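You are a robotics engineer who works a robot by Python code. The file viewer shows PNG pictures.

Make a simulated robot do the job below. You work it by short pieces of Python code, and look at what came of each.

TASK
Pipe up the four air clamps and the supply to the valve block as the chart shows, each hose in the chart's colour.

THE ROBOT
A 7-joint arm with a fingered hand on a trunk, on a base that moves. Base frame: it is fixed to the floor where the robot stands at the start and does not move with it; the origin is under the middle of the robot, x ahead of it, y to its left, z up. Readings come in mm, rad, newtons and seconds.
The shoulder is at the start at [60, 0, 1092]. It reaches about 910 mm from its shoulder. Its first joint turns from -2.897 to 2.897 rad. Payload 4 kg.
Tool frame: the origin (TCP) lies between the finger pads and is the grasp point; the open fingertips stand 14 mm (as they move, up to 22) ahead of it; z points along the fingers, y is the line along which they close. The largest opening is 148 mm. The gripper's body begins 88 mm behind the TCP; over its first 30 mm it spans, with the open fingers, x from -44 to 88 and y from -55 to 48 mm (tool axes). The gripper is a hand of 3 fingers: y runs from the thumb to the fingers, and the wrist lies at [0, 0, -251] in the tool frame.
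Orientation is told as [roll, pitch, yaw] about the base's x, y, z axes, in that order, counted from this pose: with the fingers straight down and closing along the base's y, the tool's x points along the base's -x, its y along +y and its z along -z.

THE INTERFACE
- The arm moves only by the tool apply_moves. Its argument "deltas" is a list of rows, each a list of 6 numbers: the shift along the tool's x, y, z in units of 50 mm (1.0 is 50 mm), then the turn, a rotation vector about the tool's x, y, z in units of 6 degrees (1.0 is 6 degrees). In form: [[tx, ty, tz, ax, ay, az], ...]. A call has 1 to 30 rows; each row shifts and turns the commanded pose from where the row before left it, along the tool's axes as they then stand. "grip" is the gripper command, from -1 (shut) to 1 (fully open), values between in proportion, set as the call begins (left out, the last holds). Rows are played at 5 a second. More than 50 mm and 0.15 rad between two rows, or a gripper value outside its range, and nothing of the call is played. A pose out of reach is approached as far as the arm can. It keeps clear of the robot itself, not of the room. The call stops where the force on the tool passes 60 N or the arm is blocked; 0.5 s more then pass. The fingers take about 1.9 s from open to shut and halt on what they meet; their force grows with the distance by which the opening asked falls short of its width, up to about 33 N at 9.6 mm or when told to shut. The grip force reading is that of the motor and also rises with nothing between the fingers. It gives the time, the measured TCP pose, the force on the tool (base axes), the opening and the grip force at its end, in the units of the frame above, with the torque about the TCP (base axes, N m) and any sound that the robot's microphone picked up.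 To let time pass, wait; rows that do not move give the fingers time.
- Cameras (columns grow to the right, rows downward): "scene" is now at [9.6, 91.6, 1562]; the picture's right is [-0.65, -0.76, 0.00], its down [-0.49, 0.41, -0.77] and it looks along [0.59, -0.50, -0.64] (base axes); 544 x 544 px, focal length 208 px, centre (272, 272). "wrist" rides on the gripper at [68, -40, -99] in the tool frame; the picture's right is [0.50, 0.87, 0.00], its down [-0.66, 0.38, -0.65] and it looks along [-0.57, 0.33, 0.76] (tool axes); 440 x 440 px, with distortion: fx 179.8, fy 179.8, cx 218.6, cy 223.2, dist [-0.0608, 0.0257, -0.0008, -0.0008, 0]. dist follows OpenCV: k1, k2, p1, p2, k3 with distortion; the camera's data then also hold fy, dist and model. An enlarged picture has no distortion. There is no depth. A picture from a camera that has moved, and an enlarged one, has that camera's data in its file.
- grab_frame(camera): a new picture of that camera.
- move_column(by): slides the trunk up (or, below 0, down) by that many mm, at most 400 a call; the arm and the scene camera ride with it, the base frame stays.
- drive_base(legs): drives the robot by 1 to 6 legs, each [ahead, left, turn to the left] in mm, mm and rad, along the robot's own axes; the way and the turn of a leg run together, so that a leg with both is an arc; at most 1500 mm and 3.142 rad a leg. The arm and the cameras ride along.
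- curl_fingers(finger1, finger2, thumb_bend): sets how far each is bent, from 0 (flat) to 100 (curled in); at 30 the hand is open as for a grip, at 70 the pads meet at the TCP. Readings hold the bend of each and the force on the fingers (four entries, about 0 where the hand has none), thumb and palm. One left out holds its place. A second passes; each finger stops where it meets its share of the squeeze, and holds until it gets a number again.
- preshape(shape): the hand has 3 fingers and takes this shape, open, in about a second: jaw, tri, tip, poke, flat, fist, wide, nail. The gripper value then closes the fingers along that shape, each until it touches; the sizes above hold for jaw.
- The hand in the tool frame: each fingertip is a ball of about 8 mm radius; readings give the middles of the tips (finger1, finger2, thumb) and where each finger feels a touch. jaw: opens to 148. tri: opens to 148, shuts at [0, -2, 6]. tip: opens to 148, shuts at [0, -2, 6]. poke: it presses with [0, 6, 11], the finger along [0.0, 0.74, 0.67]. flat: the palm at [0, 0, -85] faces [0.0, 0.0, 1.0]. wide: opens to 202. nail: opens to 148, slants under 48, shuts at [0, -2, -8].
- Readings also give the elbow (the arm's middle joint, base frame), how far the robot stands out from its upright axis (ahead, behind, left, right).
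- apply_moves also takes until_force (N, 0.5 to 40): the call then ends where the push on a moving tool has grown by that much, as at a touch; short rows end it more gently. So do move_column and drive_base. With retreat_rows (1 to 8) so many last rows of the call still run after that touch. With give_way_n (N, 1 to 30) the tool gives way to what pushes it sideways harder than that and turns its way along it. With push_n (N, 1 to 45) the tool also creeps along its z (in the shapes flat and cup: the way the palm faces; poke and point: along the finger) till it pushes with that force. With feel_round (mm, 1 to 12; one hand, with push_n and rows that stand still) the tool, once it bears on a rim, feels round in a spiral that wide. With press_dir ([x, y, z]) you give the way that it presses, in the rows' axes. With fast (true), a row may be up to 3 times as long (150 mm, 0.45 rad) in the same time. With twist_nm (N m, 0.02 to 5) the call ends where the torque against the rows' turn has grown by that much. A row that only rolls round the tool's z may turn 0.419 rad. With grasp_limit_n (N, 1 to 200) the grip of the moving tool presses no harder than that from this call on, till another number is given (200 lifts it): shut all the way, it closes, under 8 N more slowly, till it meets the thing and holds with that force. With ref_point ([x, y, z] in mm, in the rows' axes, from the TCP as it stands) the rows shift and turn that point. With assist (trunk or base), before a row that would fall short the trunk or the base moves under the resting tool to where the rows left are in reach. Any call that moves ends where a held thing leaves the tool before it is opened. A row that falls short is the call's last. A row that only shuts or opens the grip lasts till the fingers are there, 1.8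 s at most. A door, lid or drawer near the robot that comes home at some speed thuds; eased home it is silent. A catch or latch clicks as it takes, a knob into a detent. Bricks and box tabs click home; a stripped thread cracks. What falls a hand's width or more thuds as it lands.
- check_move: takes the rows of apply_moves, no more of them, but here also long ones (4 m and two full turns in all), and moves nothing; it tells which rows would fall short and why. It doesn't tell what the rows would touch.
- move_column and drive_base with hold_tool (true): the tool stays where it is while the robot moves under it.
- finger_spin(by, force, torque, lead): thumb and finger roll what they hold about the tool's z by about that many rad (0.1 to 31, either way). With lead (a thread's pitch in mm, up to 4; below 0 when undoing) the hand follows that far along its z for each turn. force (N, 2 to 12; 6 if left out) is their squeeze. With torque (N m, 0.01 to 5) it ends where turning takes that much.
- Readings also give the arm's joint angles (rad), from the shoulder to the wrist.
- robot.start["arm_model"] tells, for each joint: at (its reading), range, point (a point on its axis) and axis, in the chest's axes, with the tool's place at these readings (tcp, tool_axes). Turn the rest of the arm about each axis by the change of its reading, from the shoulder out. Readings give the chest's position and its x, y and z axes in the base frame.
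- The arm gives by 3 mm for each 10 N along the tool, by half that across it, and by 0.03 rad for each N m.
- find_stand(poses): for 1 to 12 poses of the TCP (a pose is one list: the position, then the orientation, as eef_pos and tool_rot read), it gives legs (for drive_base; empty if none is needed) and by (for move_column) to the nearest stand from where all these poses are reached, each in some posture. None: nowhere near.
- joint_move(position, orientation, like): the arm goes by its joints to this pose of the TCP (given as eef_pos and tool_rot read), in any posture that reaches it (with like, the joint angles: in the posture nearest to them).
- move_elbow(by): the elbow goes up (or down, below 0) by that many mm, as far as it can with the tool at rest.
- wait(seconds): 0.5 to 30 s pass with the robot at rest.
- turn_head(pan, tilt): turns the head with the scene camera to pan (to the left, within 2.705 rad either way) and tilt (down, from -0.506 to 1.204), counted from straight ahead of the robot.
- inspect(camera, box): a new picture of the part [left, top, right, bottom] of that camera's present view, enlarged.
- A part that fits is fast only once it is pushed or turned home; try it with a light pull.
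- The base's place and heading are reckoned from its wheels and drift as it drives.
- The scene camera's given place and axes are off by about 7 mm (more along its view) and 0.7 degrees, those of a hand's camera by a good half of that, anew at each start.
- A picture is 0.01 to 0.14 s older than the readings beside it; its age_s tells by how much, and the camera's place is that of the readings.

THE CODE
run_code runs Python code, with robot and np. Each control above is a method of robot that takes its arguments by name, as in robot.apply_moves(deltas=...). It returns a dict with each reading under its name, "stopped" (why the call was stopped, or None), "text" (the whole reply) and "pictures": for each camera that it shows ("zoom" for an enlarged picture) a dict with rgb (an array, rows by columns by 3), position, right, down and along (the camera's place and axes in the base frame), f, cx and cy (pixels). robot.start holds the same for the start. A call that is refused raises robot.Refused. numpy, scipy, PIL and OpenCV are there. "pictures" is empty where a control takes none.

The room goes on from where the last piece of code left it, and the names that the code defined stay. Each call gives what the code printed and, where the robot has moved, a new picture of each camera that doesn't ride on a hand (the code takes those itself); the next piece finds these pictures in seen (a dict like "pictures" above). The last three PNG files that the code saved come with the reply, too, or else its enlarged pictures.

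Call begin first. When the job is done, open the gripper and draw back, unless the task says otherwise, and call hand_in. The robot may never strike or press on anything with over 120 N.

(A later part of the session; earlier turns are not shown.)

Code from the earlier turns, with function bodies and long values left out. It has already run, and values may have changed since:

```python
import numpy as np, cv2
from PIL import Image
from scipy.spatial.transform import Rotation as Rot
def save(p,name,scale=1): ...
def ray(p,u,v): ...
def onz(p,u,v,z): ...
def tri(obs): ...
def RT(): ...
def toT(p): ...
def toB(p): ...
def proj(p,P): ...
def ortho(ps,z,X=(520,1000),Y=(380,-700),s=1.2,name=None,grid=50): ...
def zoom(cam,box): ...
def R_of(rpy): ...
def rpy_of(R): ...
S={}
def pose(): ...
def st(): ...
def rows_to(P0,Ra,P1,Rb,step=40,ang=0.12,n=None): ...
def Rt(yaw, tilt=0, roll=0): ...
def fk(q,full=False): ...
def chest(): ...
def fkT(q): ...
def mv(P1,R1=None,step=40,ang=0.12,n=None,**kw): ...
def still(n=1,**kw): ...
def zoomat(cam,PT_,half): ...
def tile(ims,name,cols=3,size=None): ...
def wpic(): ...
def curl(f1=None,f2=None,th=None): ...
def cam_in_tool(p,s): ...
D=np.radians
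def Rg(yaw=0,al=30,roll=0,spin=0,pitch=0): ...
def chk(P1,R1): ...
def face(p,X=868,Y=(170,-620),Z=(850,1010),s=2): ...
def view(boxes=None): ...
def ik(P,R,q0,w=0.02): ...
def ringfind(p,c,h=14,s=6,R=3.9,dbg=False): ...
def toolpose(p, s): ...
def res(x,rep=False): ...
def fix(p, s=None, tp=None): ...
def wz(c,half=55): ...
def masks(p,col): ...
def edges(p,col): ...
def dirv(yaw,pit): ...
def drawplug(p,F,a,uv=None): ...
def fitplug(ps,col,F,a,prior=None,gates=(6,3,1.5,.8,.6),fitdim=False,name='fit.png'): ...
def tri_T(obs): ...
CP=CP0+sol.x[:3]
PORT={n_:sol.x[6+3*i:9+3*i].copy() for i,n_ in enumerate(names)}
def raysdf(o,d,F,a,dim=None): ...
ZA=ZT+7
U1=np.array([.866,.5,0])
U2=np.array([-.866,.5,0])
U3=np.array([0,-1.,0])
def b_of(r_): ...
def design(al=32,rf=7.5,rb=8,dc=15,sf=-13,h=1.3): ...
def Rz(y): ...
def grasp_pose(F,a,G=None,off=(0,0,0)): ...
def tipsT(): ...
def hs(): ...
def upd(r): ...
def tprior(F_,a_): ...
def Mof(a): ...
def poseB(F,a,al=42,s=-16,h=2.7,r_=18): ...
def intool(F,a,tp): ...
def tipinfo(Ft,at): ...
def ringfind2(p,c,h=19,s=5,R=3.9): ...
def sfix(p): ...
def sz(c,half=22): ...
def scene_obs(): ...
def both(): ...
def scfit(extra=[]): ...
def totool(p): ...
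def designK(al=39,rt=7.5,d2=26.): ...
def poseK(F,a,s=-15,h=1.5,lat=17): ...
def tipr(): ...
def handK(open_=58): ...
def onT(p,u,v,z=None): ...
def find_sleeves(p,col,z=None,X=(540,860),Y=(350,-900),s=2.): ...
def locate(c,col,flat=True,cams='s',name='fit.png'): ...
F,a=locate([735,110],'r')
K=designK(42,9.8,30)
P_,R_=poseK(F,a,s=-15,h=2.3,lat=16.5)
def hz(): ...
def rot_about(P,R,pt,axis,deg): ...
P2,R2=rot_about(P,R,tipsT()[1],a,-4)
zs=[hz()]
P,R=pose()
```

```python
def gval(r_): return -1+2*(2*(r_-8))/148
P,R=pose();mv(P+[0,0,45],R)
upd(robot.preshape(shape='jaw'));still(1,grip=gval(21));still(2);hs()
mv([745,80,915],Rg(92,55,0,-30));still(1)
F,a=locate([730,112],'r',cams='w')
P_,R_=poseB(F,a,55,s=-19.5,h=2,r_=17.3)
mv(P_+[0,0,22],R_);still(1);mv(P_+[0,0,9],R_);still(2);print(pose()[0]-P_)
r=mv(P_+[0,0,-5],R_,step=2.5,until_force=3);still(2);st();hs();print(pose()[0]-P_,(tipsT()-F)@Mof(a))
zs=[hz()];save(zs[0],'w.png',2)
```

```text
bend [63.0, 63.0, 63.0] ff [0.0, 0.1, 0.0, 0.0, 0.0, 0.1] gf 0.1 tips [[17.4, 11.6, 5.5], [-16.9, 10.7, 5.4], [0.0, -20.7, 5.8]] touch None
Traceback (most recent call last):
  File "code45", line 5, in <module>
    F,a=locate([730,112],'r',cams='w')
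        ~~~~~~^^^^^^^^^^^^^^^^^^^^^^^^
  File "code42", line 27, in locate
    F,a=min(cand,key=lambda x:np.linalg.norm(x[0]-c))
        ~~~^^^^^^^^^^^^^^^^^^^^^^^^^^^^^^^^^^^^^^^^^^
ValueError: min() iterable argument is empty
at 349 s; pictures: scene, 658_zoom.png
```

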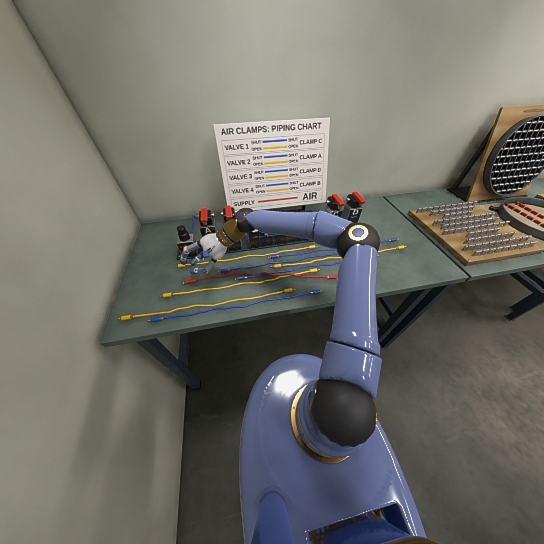

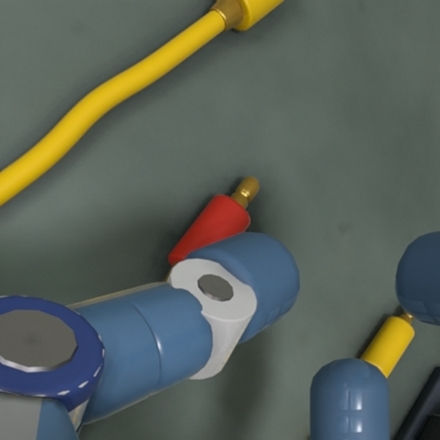

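```python
F,a=locate([730,112],'r',cams='s')
P_,R_=poseB(F,a,55,s=-19.5,h=2,r_=17.3)
mv(P_+[0,0,22],R_);still(1);mv(P_+[0,0,9],R_);still(2);print(pose()[0]-P_)
r=mv(P_+[0,0,-5],R_,step=2.5,until_force=3);still(2);st();hs();print(pose()[0]-P_,(tipsT()-F)@Mof(a))
zs=[hz()];save(zs[0],'w.png',2)
```

```text
plug [728.8 117.3 846.7] yaw 96.7 pitch -0.0 [212] 0.077
[ 1.965 -0.6    8.267]
STOP stopped in row 5: the force on the tool changed by as much as was asked; the commanded pose now lies on the row's line, as far along as the tool got
t 353.8 P [730.   98.3 860.6] z [-0.094  0.816 -0.57 ] x [-0.545  0.437  0.715] F [0.1 1.3 1.3] w 26.4 gf 0.0 stop None
bend [63.0, 63.0, 63.0] ff [0.0, 0.1, 0.0, 0.1, 1.5, 0.0] gf 0.0 tips [[17.4, 11.6, 5.5], [-16.9, 10.7, 5.4], [0.3, -22.1, 6.0]] touch [None, None, [-4.9, -21.3, 15.5]]
[-1.063  0.401  1.367] [[ -2.524  -0.572  27.888]
 [-19.925 -16.615   3.046]
 [-20.011  20.404   1.762]]
at 354 s; pictures: scene, fit.png, w.png
```

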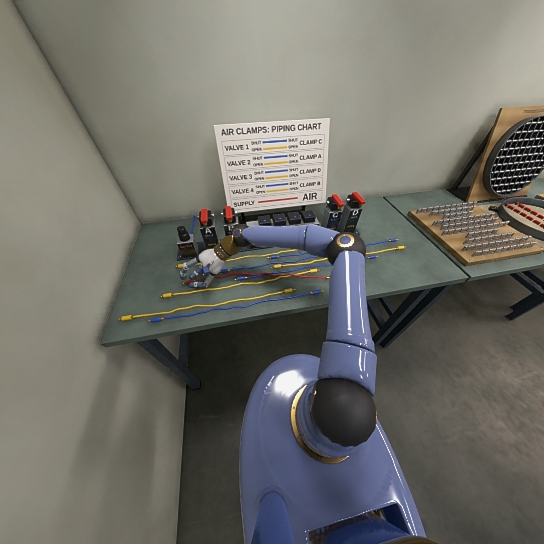

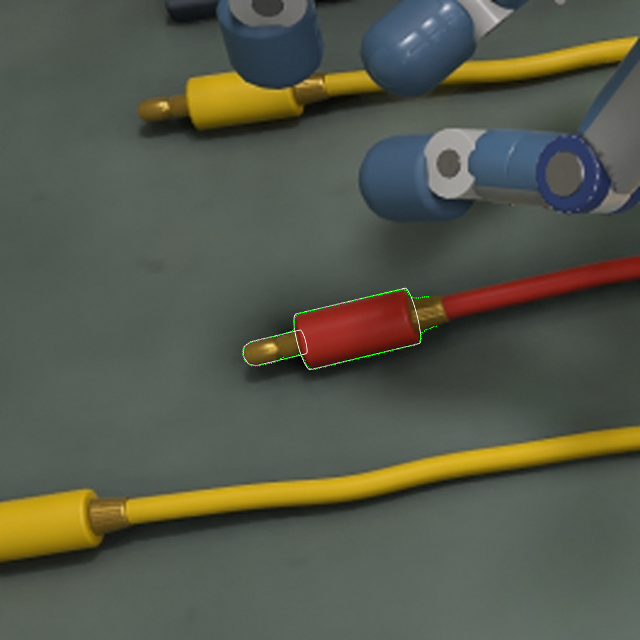

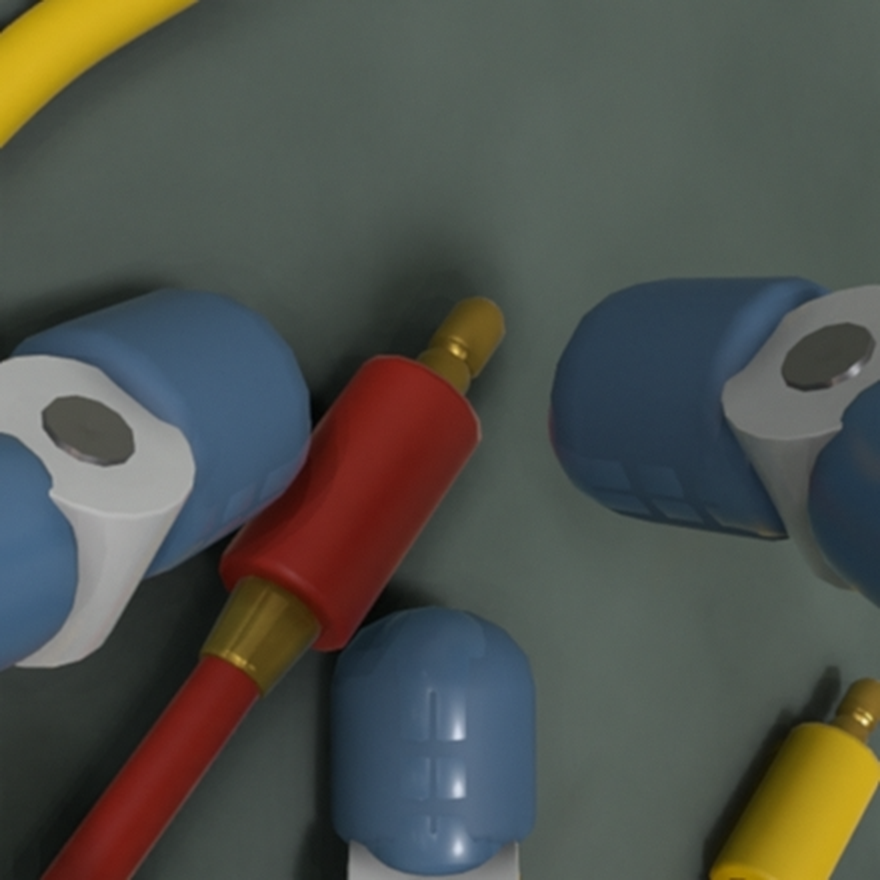

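```python
P,R=pose();mv(P+[0.5,0,-1.5],R_,n=1);still(1);st();hs()
still(1,grip=gval(12),grasp_limit_n=15);still(2);st();hs();print((tipsT()-F)@Mof(a));zs.append(hz())
P,R=pose();mv(P+[0,0,25],R_,step=8);still(2);hs();st();zs.append(hz())
upd(robot.wait(seconds=5));hs();zs.append(hz())
tile(zs,'t.png',2,600)
```

```text
t 354.5 P [729.8  98.4 860.6] z [-0.097  0.815 -0.572] x [-0.554  0.433  0.711] F [-1.3  0.8  5. ] w 25.9 gf 0.0 stop None
bend [63.0, 63.0, 63.0] ff [0.0, 0.0, 0.1, 0.1, 4.3, 0.0] gf 0.0 tips [[17.4, 11.6, 5.5], [-16.9, 10.7, 5.4], [0.3, -22.1, 6.0]] touch [None, None, [-5.0, -22.1, 14.9]]
t 356.1 P [730.6  98.1 858.9] z [-0.094  0.814 -0.573] x [-0.556  0.435  0.708] F [ 0.  -0.5 -0.8] w 14.8 gf 10.7 stop None
bend [73.0, 68.0, 66.0] ff [2.9, 7.5, 0.1, 0.1, 7.7, 0.1] gf 10.7 tips [[4.0, 1.8, 0.9], [-10.1, 7.4, 5.8], [-0.1, -14.2, 5.3]] touch [[0.4, 0.0, 8.1], [-9.2, 2.2, 4.5], [-3.0, -9.6, 5.0]]
[[-16.033   0.84   15.252]
 [-17.407 -11.088   4.763]
 [-19.054  12.614   3.235]]
bend [73.0, 67.0, 66.0] ff [1.1, 8.8, 0.0, 0.1, 9.2, 0.0] gf 10.9 tips [[3.2, 1.3, 1.0], [-11.8, 5.6, 4.3], [-0.1, -14.2, 5.3]] touch [[-0.7, -1.3, 7.9], [-11.0, 0.8, 6.2], [-3.9, -10.4, 5.7]]
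t 358.0 P [730.4  97.3 884.6] z [-0.093  0.815 -0.572] x [-0.554  0.435  0.71 ] F [0.2 0.5 0.8] w 13.3 gf 10.9 stop None
bend [73.0, 67.0, 66.0] ff [1.7, 9.9, 0.0, 0.0, 9.9, 0.1] gf 10.5 tips [[2.4, 0.9, -0.1], [-11.6, 7.2, 4.6], [0.8, -13.6, 5.2]] touch [[-0.8, -0.6, 7.0], [-9.7, 2.1, 7.0], [-4.5, -9.0, 6.4]]
at 363 s; pictures: scene, t.png
```

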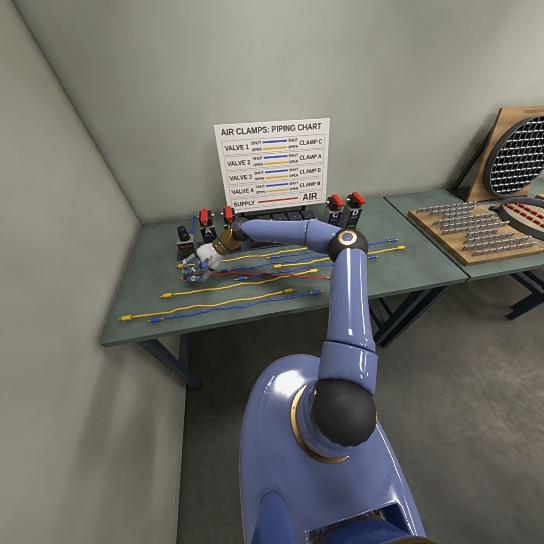

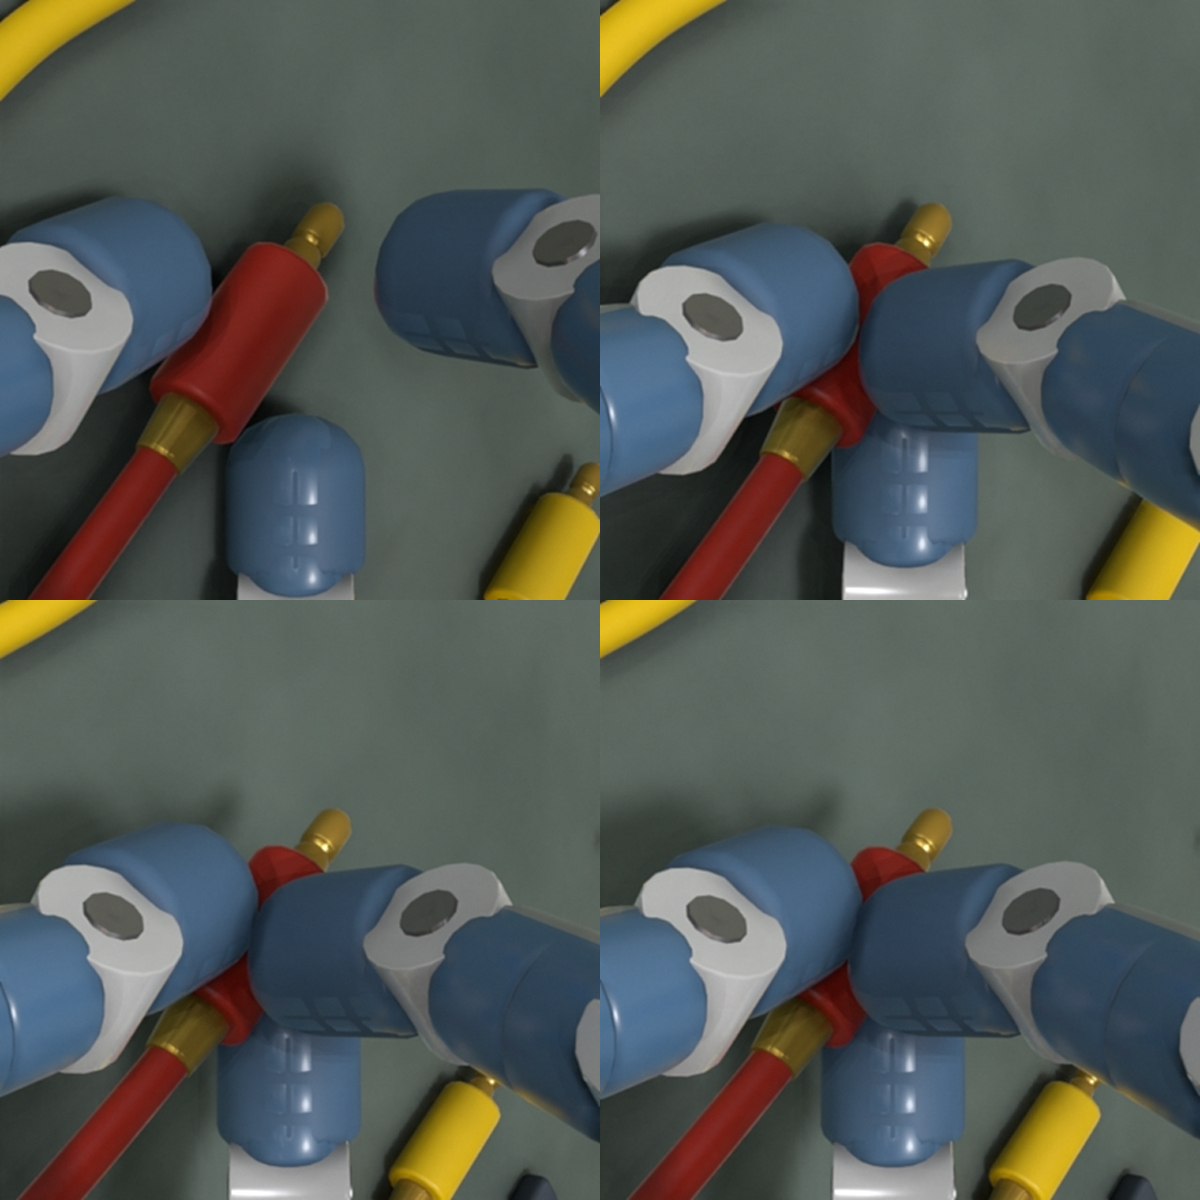

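```python
Ft,at=intool(F,a,(P,R))
Fm,am,inf=fitplug([totool(zs[-1])],'r',Ft,at,gates=(3,1.5,.8,.6),name=None);print('mono',Fm,am,inf['n'],inf['rms'],Ft,at);ims=inf['ims']
mv([730,90,905],Rg(85,55,30,-30),step=15,ang=.07);w_,s_=both();hs()
Fh,ah,inf=fitplug([totool(w_),totool(s_)],'r',Ft,at,gates=(3,1.5,.8,.6),name=None);print(Fh,ah,inf['n'],inf['rms']);tipinfo(Fh,ah)
print('axis in grip frame',Rg(0,55,0,-30)@ah)
tile(ims+inf['ims'],'t.png',3,560)
```

```text
mono [-4.692  3.71  32.79 ] [0.507 0.282 0.815] [70] 0.08 [ 0.731  0.845 22.782] [0.496 0.287 0.819]
bend [74.0, 67.0, 66.0] ff [1.5, 8.7, 0.0, 0.1, 9.1, 0.1] gf 10.7 tips [[3.3, 0.4, -0.4], [-11.6, 7.2, 4.6], [-0.1, -14.2, 4.6]] touch [[-0.7, -1.9, 7.1], [-10.4, 0.4, 5.9], [-4.0, -10.2, 6.0]]
[ 0.626  0.4   22.966] [0.459 0.282 0.843] [81, 107] 0.127
  tip s -18.5 dist 14.6 [ 6.3  0.2 13.1]
  tip s -19.2 dist 12.9 [12.5 -1.1 -2.8]
  tip s -19.9 dist 12.4 [-8.8  1.1  8.7]
axis in grip frame [ 0.999 -0.015 -0.042]
at 366 s; pictures: scene, t.png
```

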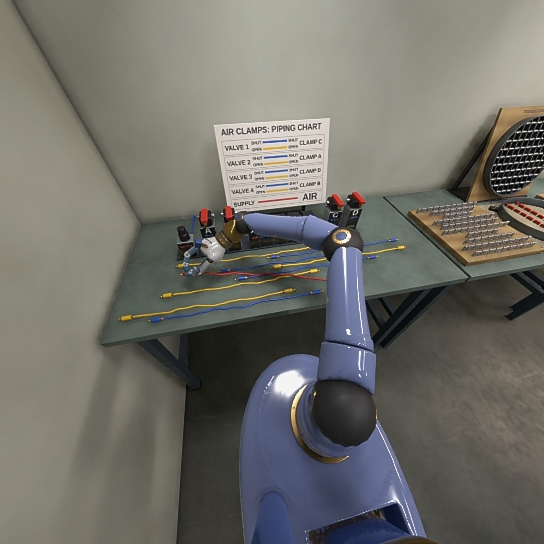

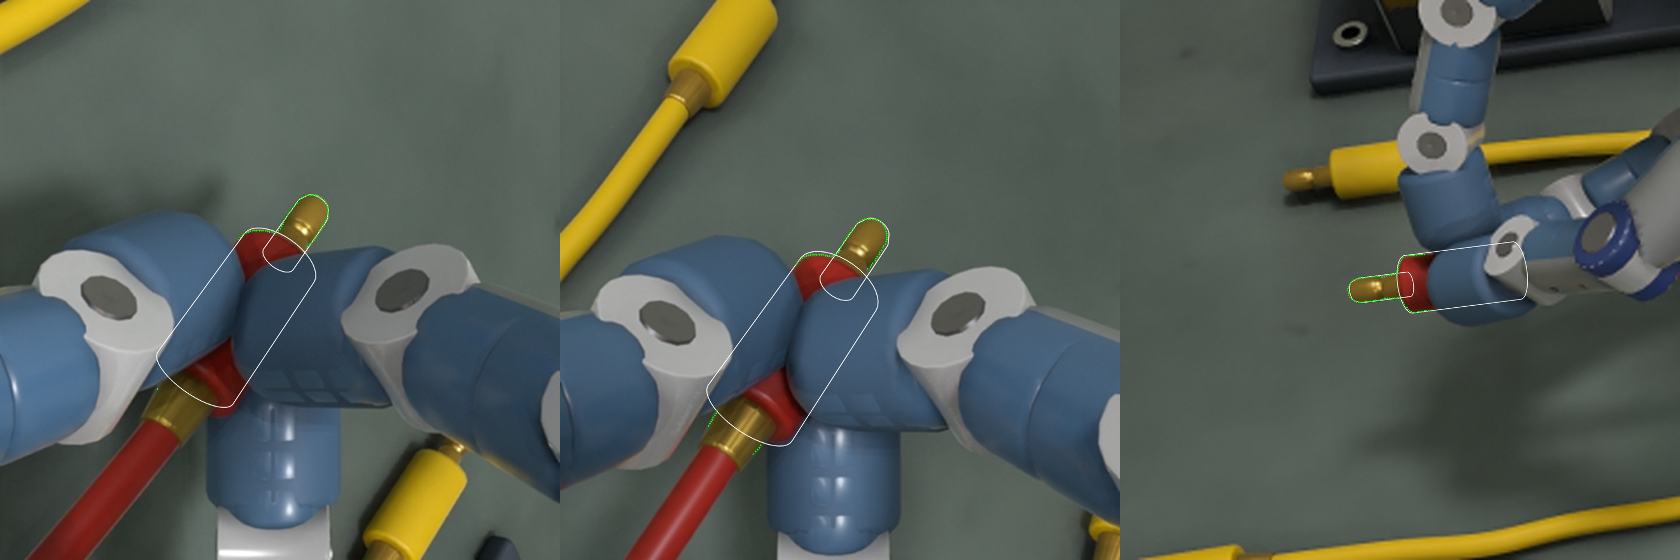

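```python
Ft,at=Fh,ah
AL=55
def Rins(at,roll=0,al=None,ax=(1,0,0)):
    R=Rg(0,al or AL,roll,-30);v=R@at;ax=np.array(ax,float);c=np.cross(v,ax)
    return Rot.from_rotvec(c/max(np.linalg.norm(c),1e-9)*np.arcsin(np.linalg.norm(c))).as_matrix()@R
def Pins(port,gap,R,off=(0,0)):  # gap: nipple tip to face
    return PORT[port]+np.array([-gap,off[0],off[1]])-R@(Ft+14*at)
def held(col,name='fit.png',sp=1.0,sa=.05):
    global Ft,at
    w=hz();F0,a0=Ft.copy(),at.copy();vr=(F0-CP)/np.linalg.norm(F0-CP);m=np.cross(a0,np.cross(vr,a0));m/=np.linalg.norm(m)
    pr=lambda F_,a_:np.r_[(F_-14*a_-F0+14*a0)@vr/sp*3,(a_@m)/sa*3,(F_-F0)/5,(a_-a0)/.2]
    Fn,an,inf=fitplug([totool(w)],col,F0,a0,prior=pr,gates=(3,1.5,.8,.6),name=None)
    print('held: tip moved',(w['tp'][1]@(Fn+14*an-F0-14*a0)).round(1),'axis',(w['tp'][1]@an).round(3),inf['n'],inf['rms'])
    return w,Fn,an,inf
def aim(port,col,name='aim.png'):
    global Ft,at
    w,Fn,an,inf=held(col);P,R=w['tp'];im=inf['ims'][0]
    f=ringfind(w,PORT[port],h=10);tip=P+R@(Fn+14*an)
    u=proj(w,toB(PORT[port]))*2;cv2.drawMarker(im,(int(u[0]),int(u[1])),(255,0,255),cv2.MARKER_CROSS,14)
    print('tip-port',(tip-PORT[port]).round(1),'ring',None if f is None else ((f[0]-PORT[port]).round(1),round(f[1],2)))
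    Image.fromarray(im).save(name);Ft,at=Fn,an;return tip,f
RI=Rins(at)
mv([765,100,905],Rg(45,55,10,-30),step=15,ang=.08);hs()
mv(Pins('SUP',30,RI),RI,step=15,ang=.08);hs();print(S['joint angles'],toT(S['elbow']))
mv(Pins('SUP',8,RI),RI,step=10);still(2);st();hs()
tip,f=aim('SUP','r')
```

```text
bend [74.0, 68.0, 66.0] ff [3.9, 10.2, 0.0, 0.0, 10.1, 0.0] gf 10.1 tips [[2.1, 0.2, -0.2], [-11.7, 7.2, 5.0], [-0.5, -13.4, 5.4]] touch [[-1.7, -2.1, 5.8], [-10.3, 1.8, 6.6], [-2.6, -8.9, 5.1]]
STOP stopped in row 7: the held thing left the tool; the commanded pose is now the measured one
bend [72.0, 71.0, 68.0] ff [0.0, 0.0, 0.1, 0.0, 0.0, 0.0] gf 13.8 tips [[4.8, 3.0, 2.8], [-5.9, 2.4, 2.5], [-0.7, -7.3, 4.0]] touch None
[-0.372, 0.518, 0.293, 1.974, 0.634, -0.384, 0.532] [ 430.592 -147.716 1266.8  ]
t 372.2 P [816.3 106.8 890.9] z [ 0.842  0.021 -0.539] x [0.456 0.505 0.733] F [ 0.  -1.8 -0.6] w 7.6 gf 0.2 stop None
bend [68.0, 68.0, 68.0] ff [0.0, 0.1, 0.1, 0.0, 0.1, 0.0] gf 0.2 tips [[9.5, 6.4, 5.5], [-9.3, 6.1, 6.2], [0.4, -12.2, 6.0]] touch None
held: tip moved [3.1 1.5 1.6] axis [ 1.     0.013 -0.004] [19] 0.166
tip-port [-5.4  2.   2.2] ring (array([ 0. ,  0.1, -0.5]), 0.9)
at 372 s; pictures: scene, aim.png
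```

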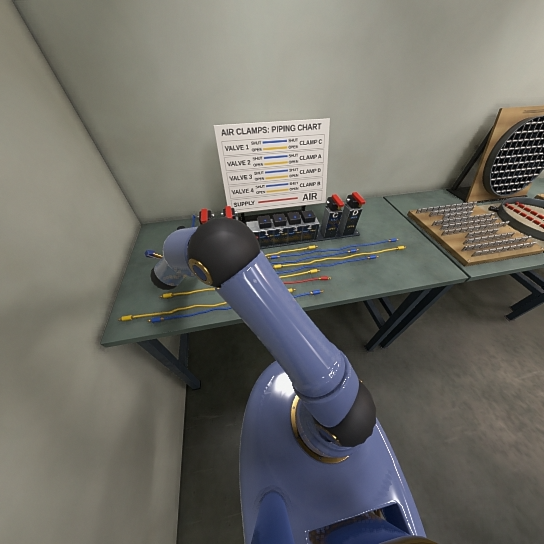

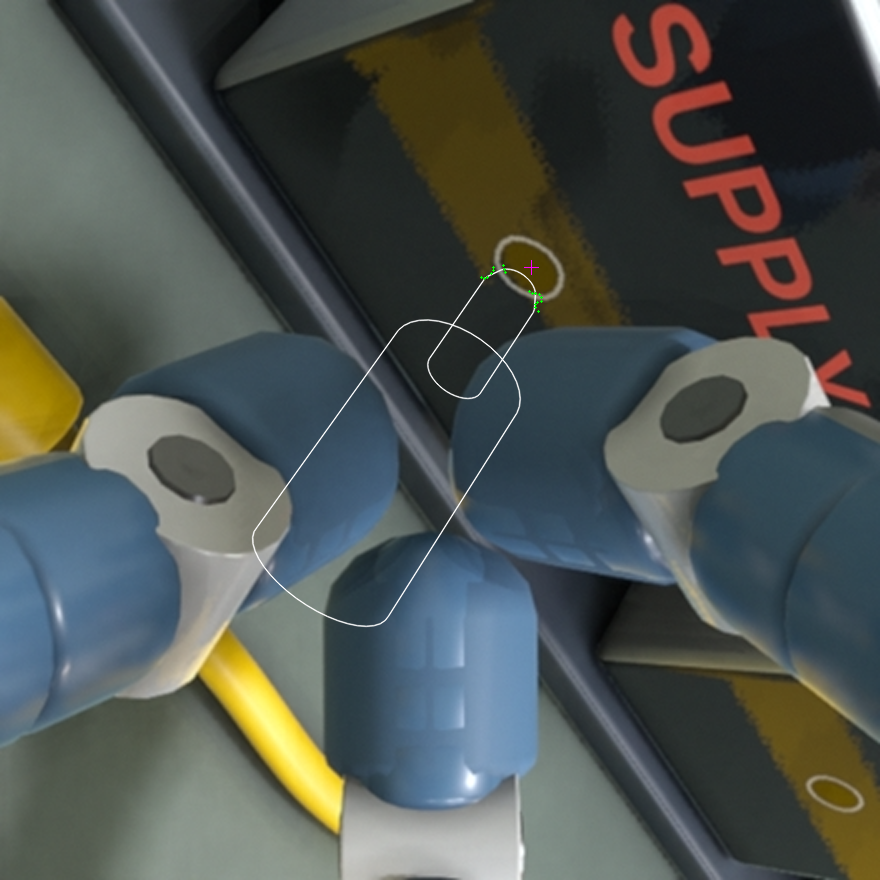

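```python
class Lost(Exception):pass
_mv=mv
def mv(P1,R1=None,ok=False,**kw):
    r=_mv(P1,R1,**kw)
    if r['stopped'] and not ok and 'until_force' not in kw: raise Lost(r['stopped'])
    return r
mv([770,100,960]);mv([720,-100,1050],Rg(0,40,0,-30));mv([640,-600,1080],Rg(-20,30,0,-30))
def tmap(name='o.png',s=1.2,Y=(370,-800)):
    zs_=[sfix(zoom('scene',b)) for b in([100,200,240,340],[230,200,370,340],[340,190,480,330])]
    ortho(zs_,ZA-3,(520,900),Y,s,name);return zs_
zs_=tmap()
```

```text
at 378 s; pictures: scene, o.png
```

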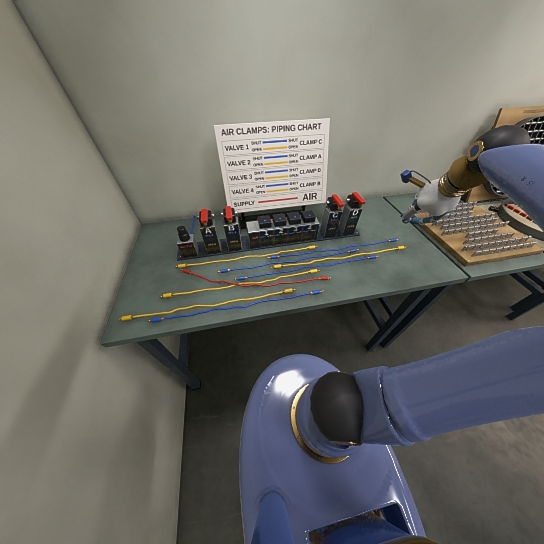

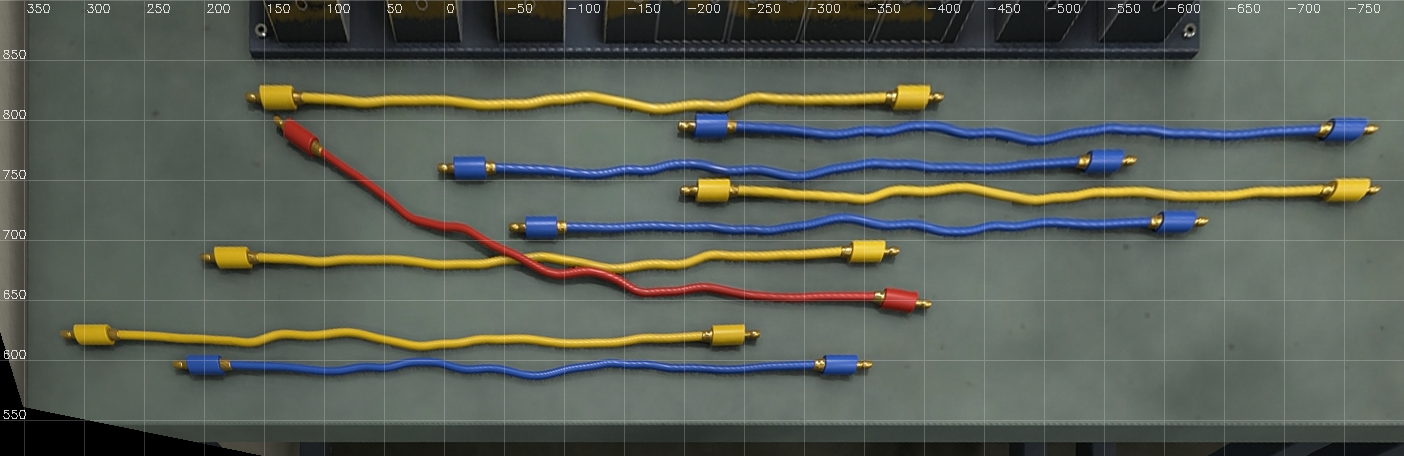

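```python
def find_sleeves(p,col,z=None,X=(540,860),Y=(350,-900),s=2.):
    z=ZA if z is None else z
    o=ortho(p,z,X,Y,s,grid=0).astype(np.float32);R_,G_,B_=o[...,0],o[...,1],o[...,2];V=o.max(2)+8
    m={'r':((R_-G_)/V>0.4),'y':((R_-B_)/V>0.5)&((R_-G_)/V<0.35),'b':((B_-G_)/V>0.33)&(B_>R_)}[col]&(V>45)
    m=cv2.morphologyEx(m.astype(np.uint8),cv2.MORPH_CLOSE,np.ones((3,3),np.uint8))
    k=int(12*s)|1;m2=cv2.morphologyEx(m,cv2.MORPH_OPEN,cv2.getStructuringElement(cv2.MORPH_ELLIPSE,(k,k)))
    n,lab,stt,cen=cv2.connectedComponentsWithStats(m2);out=[]
    for i in range(1,n):
        if not 180<stt[i,4]/s/s<800:continue
        rr,cc=np.nonzero(lab==i);pts=np.c_[X[1]-rr/s,Y[0]-cc/s];c=pts.mean(0);w_,v_=np.linalg.eigh(np.cov(pts.T));d=v_[:,1]
        def occ(sg):
            best=0
            for an in np.arange(-.4,.41,.05):
                dd=sg*(Rz(an)[:2,:2]@d);qq=c+np.outer(np.arange(34,55,1.),dd)
                ii=np.clip(((X[1]-qq[:,0])*s).astype(int),0,m.shape[0]-1);jj=np.clip(((Y[0]-qq[:,1])*s).astype(int),0,m.shape[1]-1)
                best=max(best,m[ii,jj].mean())
            return best
        if occ(1)>occ(-1):d=-d
        out.append((np.r_[c+13*d,z],np.r_[d,0]))
    return out
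F,a=locate([790,125],'r')
mv([700,-100,1020],Rg(20,45,0,-30));upd(robot.preshape(shape='jaw'));still(1,grip=gval(21));still(1)
# plug is close to the yellow one, print clearances
P_,R_=poseB(F,a,55,s=-19.5,h=2,r_=17.3)
print(P_+np.array([U1*21,U2*21,U3*21])@R_.T+6*R_[:,2])
```

```text
plug [789.7 128.6 846.7] yaw 55.0 pitch -0.1 [163] 0.082
[[788.243 126.569 872.98 ]
 [792.749 101.307 847.203]
 [762.96  122.179 847.203]]
at 384 s; pictures: scene, fit.png
```

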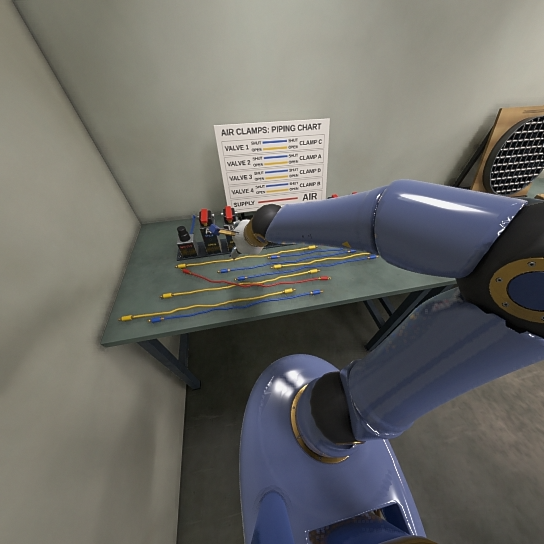

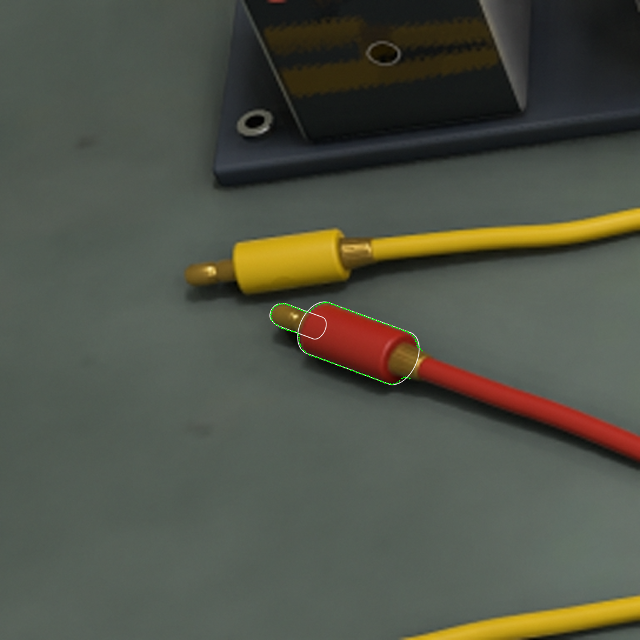

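```python
mv(P_+[-20,-10,60],R_);mv(P_+[0,0,22],R_);still(1);mv(P_+[0,0,9],R_);still(2);print(pose()[0]-P_)
r=mv(P_+[0,0,-5],R_,step=2.5,until_force=3);st();hs();print(pose()[0]-P_,(tipsT()-F)@Mof(a))
zs=[hz()]
still(1,grip=gval(17.5));still(1);hs();st()
r=mv(pose()[0]+[0,0,-5],R_,step=2,until_force=2);st();hs();print(pose()[0]-P_,(tipsT()-F)@Mof(a));zs.append(hz())
curl(68,69,69);hs();st();print((tipsT()-F)@Mof(a));zs.append(hz());Pg,Rgr=zs[-1]['tp']
mv(Pg+[0,0,15],R_,step=5);hs();zs.append(hz())
for i in range(5):
    upd(robot.wait(seconds=6));print(S['time'],end=' ');hs();zs.append(hz())
    if S['grasp_force']<1:break
tile([z_['rgb'][100:360,110:370] for z_ in zs],'t.png',3,480)
```

```text
[ 2.927 -1.274 22.856]
t 389.3 P [779.1 109.9 869.3] z [ 0.461  0.682 -0.568] x [-0.128  0.684  0.718] F [ 0.9 -0.3  0.2] w 25.0 gf 0.1 stop None
bend [63.0, 63.0, 63.0] ff [0.1, 0.1, 0.0, 0.0, 0.1, 0.0] gf 0.1 tips [[17.7, 10.5, 5.5], [-18.4, 9.6, 6.1], [-0.6, -21.1, 5.3]] touch None
[ 0.635 -2.785 10.056] [[ -5.191  -2.355  36.419]
 [-22.507 -19.512   9.77 ]
 [-23.454  15.96   10.641]]
bend [65.0, 65.0, 65.0] ff [0.1, 0.0, 0.1, 0.1, 0.0, 0.1] gf 0.2 tips [[14.7, 8.1, 6.2], [-14.4, 7.5, 5.8], [0.8, -18.1, 5.3]] touch None
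t 390.7 P [779.  109.8 869.3] z [ 0.461  0.682 -0.569] x [-0.128  0.685  0.717] F [-0.5 -0.  -0.7] w 17.9 gf 0.2 stop None
t 391.5 P [779.7 107.7 867.6] z [ 0.461  0.682 -0.568] x [-0.128  0.684  0.718] F [-0.2  0.   0.4] w 17.9 gf 0.1 stop None
bend [65.0, 65.0, 65.0] ff [0.0, 0.0, 0.0, 0.1, 0.0, 0.0] gf 0.1 tips [[15.0, 8.4, 5.8], [-14.4, 7.5, 5.8], [0.8, -18.1, 5.3]] touch None
[ 1.214 -4.929  8.356] [[ -8.283  -3.571  31.753]
 [-22.837 -17.405  10.259]
 [-23.337  12.353  11.163]]
bend [68.0, 69.0, 69.0] ff [0.0, 0.0, 0.0, 0.0, 0.0, 0.0] gf 0.0 tips [[9.6, 6.1, 6.1], [-8.9, 5.2, 6.7], [0.4, -10.1, 6.1]] touch None
t 392.4 P [779.8 107.8 867.2] z [ 0.461  0.682 -0.569] x [-0.128  0.685  0.717] F [ 0.5 -0.1  0.4] w 4.2 gf 0.0 stop None
[[-11.243  -4.305  26.368]
 [-20.014 -12.722  12.381]
 [-20.456   5.167  13.234]]
bend [68.0, 69.0, 69.0] ff [0.0, 0.1, 0.0, 0.0, 0.0, 0.1] gf 0.1 tips [[9.6, 6.1, 6.1], [-8.9, 5.2, 6.7], [0.4, -10.1, 6.1]] touch None
399.6 bend [68.0, 69.0, 69.0] ff [0.0, 0.0, 0.0, 0.0, 0.1, 0.0] gf 0.0 tips [[9.6, 6.1, 6.1], [-8.9, 5.2, 6.7], [0.4, -10.1, 6.1]] touch None
at 400 s; pictures: scene, t.png
```

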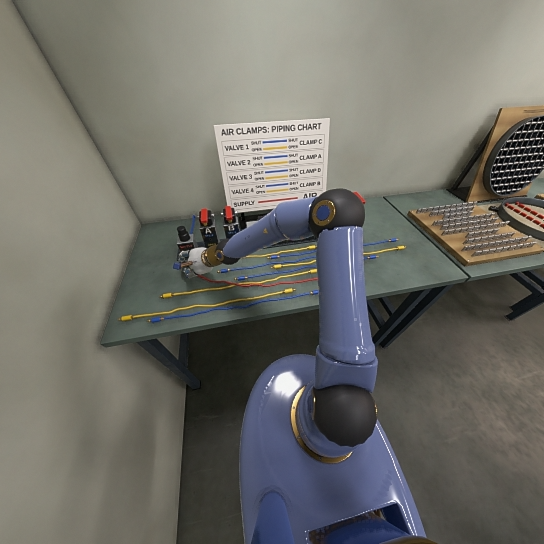

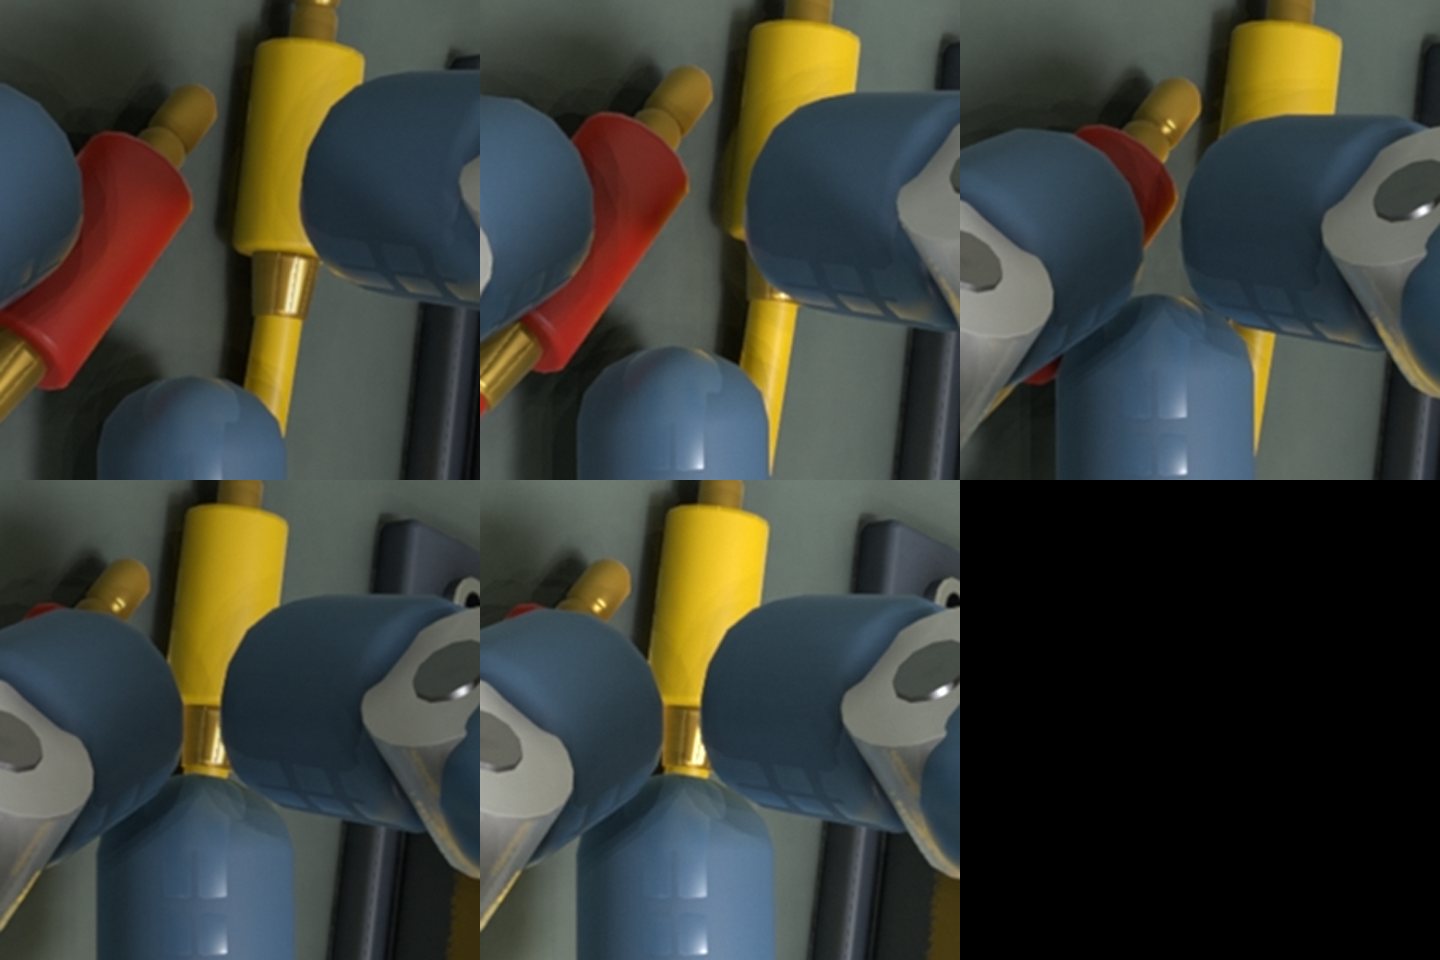

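```python
print(r['text']);print(S['joint angles']);print(chk(P_,R_))
print(ik(P_,R_,np.array([0,0.6,0.3,1.7,0,.3,0])))
```

```text
time: 391.5
eef_pos: [760.2, -204.1, 867.6]
tool_rot: [0.616, 0.801, -1.786]
force: [-0.2, 0.1, 0.4]
moment: [0.0, 0.06, -0.01]
gripper_width: 17.9
grasp_force: 0.1
shape: jaw
bend: [65.0, 65.0, 65.0]
finger forces: [0.0, 0.0, 0.0, 0.1, 0.0, 0.0]
fingertips: [[15.0, 8.4, 5.8], [-14.4, 7.5, 5.8], [0.8, -18.1, 5.3]]
joint angles: [-2.869, -0.824, -2.267, 1.888, 2.789, 0.127, -2.531]
elbow: [367.0, -451.5, 1207.3]
joints allow a turn about the tool's z of: [5.585, -0.349]
trunk travel left (down, up): [-429.0, 161.0]
robot x, y, heading: [84.8, -288.8, -0.402]
stands out: [617.0, 316.0, 363.0, 297.0]
chest position: [85.9, -286.2, 993.6]
chest axes: [[0.9216, -0.3881, -0.0001], [0.3881, 0.9216, 0.0], [0.0001, 0.0, 1.0]]
head pan, tilt: [-0.201, 0.852]
[-2.871, -0.771, -2.265, 1.895, 2.8, 0.108, -2.505]
would fall short: row 1 (row 1: joint 1, 5 at its end (1 is at the shoulder); short by 21.0 mm and 0.0 rad; another posture of the arm reaches the last pose; with assist the robot looks for a place from which the rows are in reach)
(array([ 0.275,  0.861,  0.905,  1.889,  0.032, -0.149,  0.204]), np.float64(0.0002685843712069933))
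at 400 s; pictures: scene
```

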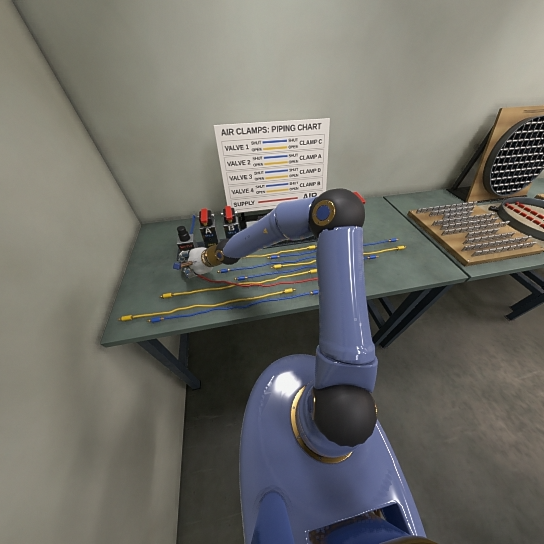

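```python
def mv(P1,R1=None,ok=False,check=True,**kw):
    P,R=pose();R1=R if R1 is None else R1;P1=np.array(P1,float)
    if check and (np.linalg.norm(P1-P)>25 or Rot.from_matrix(R.T@R1).magnitude()>.1):
        t=chk(P1,R1)
        if not t.startswith('every'): raise Lost('reach: '+t)
    r=_mv(P1,R1,**kw)
    if r['stopped'] and not ok and 'until_force' not in kw: raise Lost(r['stopped'])
    if not r['stopped'] and np.linalg.norm(pose()[0]-P1)>6 and not ok: raise Lost('short by %s q=%s'%((pose()[0]-P1).round(1),S['joint angles']))
    return r
QN=np.array([0.3,0.6,0.3,1.7,0,.6,0.4])
def jm(P,R,q0=None):
    q,e_=ik(P,R,QN if q0 is None else np.array(q0))
    r=upd(robot.joint_move(position=[float(x) for x in toB(P)],orientation=[float(x) for x in rpy_of(RT()@R)],like=[float(x) for x in q]));print('jm',q.round(2),S['joint angles'],r['stopped'])
mv([740,60,950]);mv([660,-60,1080]);print(S['joint angles'])
mv([640,-150,1160],Rg(30,35,0,-30));print(S['joint angles'])
jm([660,-150,1160],Rg(30,20,0,-30))
```

```text
[-1.745, -0.88, -1.103, 2.171, 2.447, -0.539, -2.182]
[-1.553, -0.667, -0.841, 1.848, 2.527, -1.159, -1.869]
jm [ 0.25 -0.06  0.33  1.54  0.17  1.34  0.6 ] [0.209, -0.058, 0.297, 1.543, 0.168, 1.335, 0.599] None
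at 407 s; pictures: scene
```

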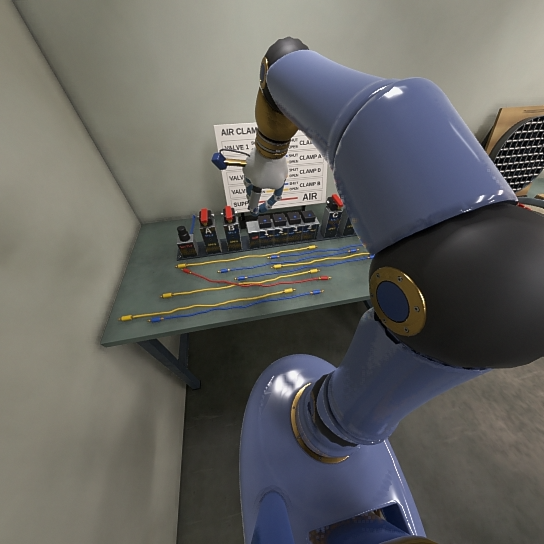

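```python
still(1,grip=gval(21));still(1)
mv([730,60,960],Rg(50,30,0,-30));print(S['joint angles'])
mv([740,80,900],Rg(55,55,0,-30));print(S['joint angles'])
F,a=locate([790,125],'r',cams='w')
P_,R_=poseB(F,a,55,s=-19.5,h=2,r_=17.3)
mv(P_+[0,0,22],R_);still(1);mv(P_+[0,0,9],R_);still(2);print(pose()[0]-P_,S['joint angles'])
r=mv(P_+[0,0,-5],R_,step=2.5,until_force=3);st();hs();print(pose()[0]-P_,(tipsT()-F)@Mof(a))
assert r['stopped']
zs=[hz()]
still(1,grip=gval(17.5));still(1);hs();st()
r=mv(pose()[0]+[0,0,-5],R_,step=2,until_force=2);st();hs();print(pose()[0]-P_,(tipsT()-F)@Mof(a));zs.append(hz())
curl(68,69,69);hs();st();print((tipsT()-F)@Mof(a));zs.append(hz());Pg,Rgr=zs[-1]['tp']
mv(Pg+[0,0,15],R_,step=5,ok=True);hs();zs.append(hz())
for i in range(5):
    upd(robot.wait(seconds=6));print(S['time'],end=' ');hs();zs.append(hz())
    if S['grasp_force']<1:break
tile([z_['rgb'][100:360,110:370] for z_ in zs],'t.png',3,480)
```

```text
[-0.04, 0.368, 0.517, 1.738, 0.023, 0.593, 0.648]
[0.476, 0.733, 1.065, 2.065, 0.12, -0.138, 0.141]
plug [791.1 127.7 846.7] yaw 54.6 pitch -0.0 [117] 0.104
[2.262 0.903 8.568] [0.284, 0.855, 0.922, 1.883, 0.12, -0.145, 0.119]
STOP stopped in row 5: the force on the tool changed by as much as was asked; the commanded pose now lies on the row's line, as far along as the tool got
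t 415.1 P [780.9 110.9 860.6] z [ 0.471  0.672 -0.572] x [-0.121  0.691  0.712] F [-0.4  0.3  0.6] w 24.9 gf 0.1 stop stopped in row 5: the force on the tool changed by as much as was asked; the commanded pose now lies on the row's line, as far along as the tool got
bend [63.0, 63.0, 63.0] ff [0.0, 0.0, 0.0, 0.1, 0.6, 0.1] gf 0.1 tips [[17.6, 9.6, 5.9], [-17.9, 11.3, 6.2], [0.2, -21.4, 5.8]] touch [None, None, [-6.0, -21.6, 14.4]]
[ 1.071 -0.903  1.368] [[ -3.273  -0.897  26.968]
 [-20.039 -20.086   2.19 ]
 [-20.906  17.281   2.019]]
bend [68.0, 69.0, 65.0] ff [0.0, 0.6, 0.0, 0.1, 0.4, 0.1] gf 0.7 tips [[11.3, 6.3, 4.7], [-10.7, 7.7, 4.1], [-0.2, -15.8, 5.3]] touch [None, [-10.4, -0.3, 6.6], [-4.2, -11.3, 8.0]]
t 416.9 P [780.7 110.9 860.9] z [ 0.473  0.67  -0.572] x [-0.122  0.692  0.711] F [-0.8 -0.1  0.3] w 16.3 gf 0.7 stop None
STOP stopped in row 3: the force on the tool changed by as much as was asked; the commanded pose now lies on the row's line, as far along as the tool got
t 418.2 P [781.  111.8 858. ] z [ 0.471  0.666 -0.578] x [-0.122  0.698  0.705] F [ 1.1 -0.3  1.4] w 15.9 gf 0.3 stop stopped in row 3: the force on the tool changed by as much as was asked; the commanded pose now lies on the row's line, as far along as the tool got
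bend [67.0, 67.0, 65.0] ff [0.0, 1.2, 0.0, 0.0, 1.2, 0.0] gf 0.3 tips [[11.6, 7.2, 5.5], [-12.4, 8.4, 5.0], [-0.2, -15.8, 5.3]] touch [None, [-10.0, 2.0, 6.2], [-4.2, -13.3, 10.3]]
[ 1.259 -0.064 -1.232] [[ -6.4    -1.432  19.255]
 [-18.423 -14.557   3.103]
 [-19.167  12.495   1.611]]
bend [68.0, 64.0, 70.0] ff [0.0, 9.4, 0.0, 0.0, 8.9, 0.1] gf 8.9 tips [[9.8, 6.1, 5.8], [-14.6, 9.5, 9.0], [0.5, -9.3, 7.9]] touch [None, [-11.7, 3.9, 10.4], [-4.3, -5.4, 9.9]]
t 419.1 P [779.6 111.6 859.9] z [ 0.473  0.666 -0.577] x [-0.121  0.698  0.706] F [-1.1 -1.9  4.9] w 3.7 gf 8.9 stop None
[[ -8.363  -0.332  19.274]
 [-16.927 -15.535   1.59 ]
 [-15.754   8.307   5.174]]
bend [68.0, 64.0, 68.0] ff [0.0, 5.4, 0.0, 0.0, 5.4, 0.0] gf 5.1 tips [[9.8, 6.1, 5.8], [-14.6, 8.2, 9.4], [-0.5, -10.7, 5.8]] touch [None, [-12.3, 2.1, 8.8], [-2.8, -7.5, 7.5]]
426.6 bend [68.0, 64.0, 68.0] ff [0.1, 5.4, 0.0, 0.0, 5.4, 0.0] gf 5.2 tips [[9.8, 6.1, 5.8], [-14.6, 8.2, 9.4], [-0.5, -10.7, 5.8]] touch [None, [-12.9, 1.7, 8.6], [-4.0, -8.4, 7.9]]
432.6 bend [68.0, 64.0, 68.0] ff [0.0, 5.5, 0.0, 0.0, 5.2, 0.1] gf 5.4 tips [[9.8, 6.1, 5.8], [-14.6, 8.2, 9.4], [-0.5, -10.7, 5.8]] touch [None, [-13.6, 2.3, 9.1], [-4.3, -8.2, 8.5]]
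438.6 bend [68.0, 64.0, 68.0] ff [0.0, 5.3, 0.0, 0.0, 5.3, 0.0] gf 5.3 tips [[9.8, 6.1, 5.8], [-14.6, 8.2, 9.4], [-0.5, -10.7, 5.8]] touch [None, [-12.9, 2.5, 9.1], [-4.3, -7.9, 7.7]]
444.6 bend [68.0, 64.0, 68.0] ff [0.1, 5.5, 0.1, 0.1, 5.2, 0.0] gf 5.2 tips [[9.8, 6.1, 5.8], [-14.6, 8.2, 9.4], [-0.5, -10.7, 5.8]] touch [None, [-12.3, 2.7, 9.7], [-4.0, -8.2, 8.8]]
450.6 bend [68.0, 64.0, 68.0] ff [0.0, 5.3, 0.0, 0.0, 5.2, 0.0] gf 5.4 tips [[9.8, 6.1, 5.8], [-14.6, 8.2, 9.4], [-0.5, -10.7, 5.8]] touch [None, [-13.2, 2.1, 9.7], [-4.4, -8.5, 7.7]]
at 451 s; pictures: scene, fit.png, t.png
```

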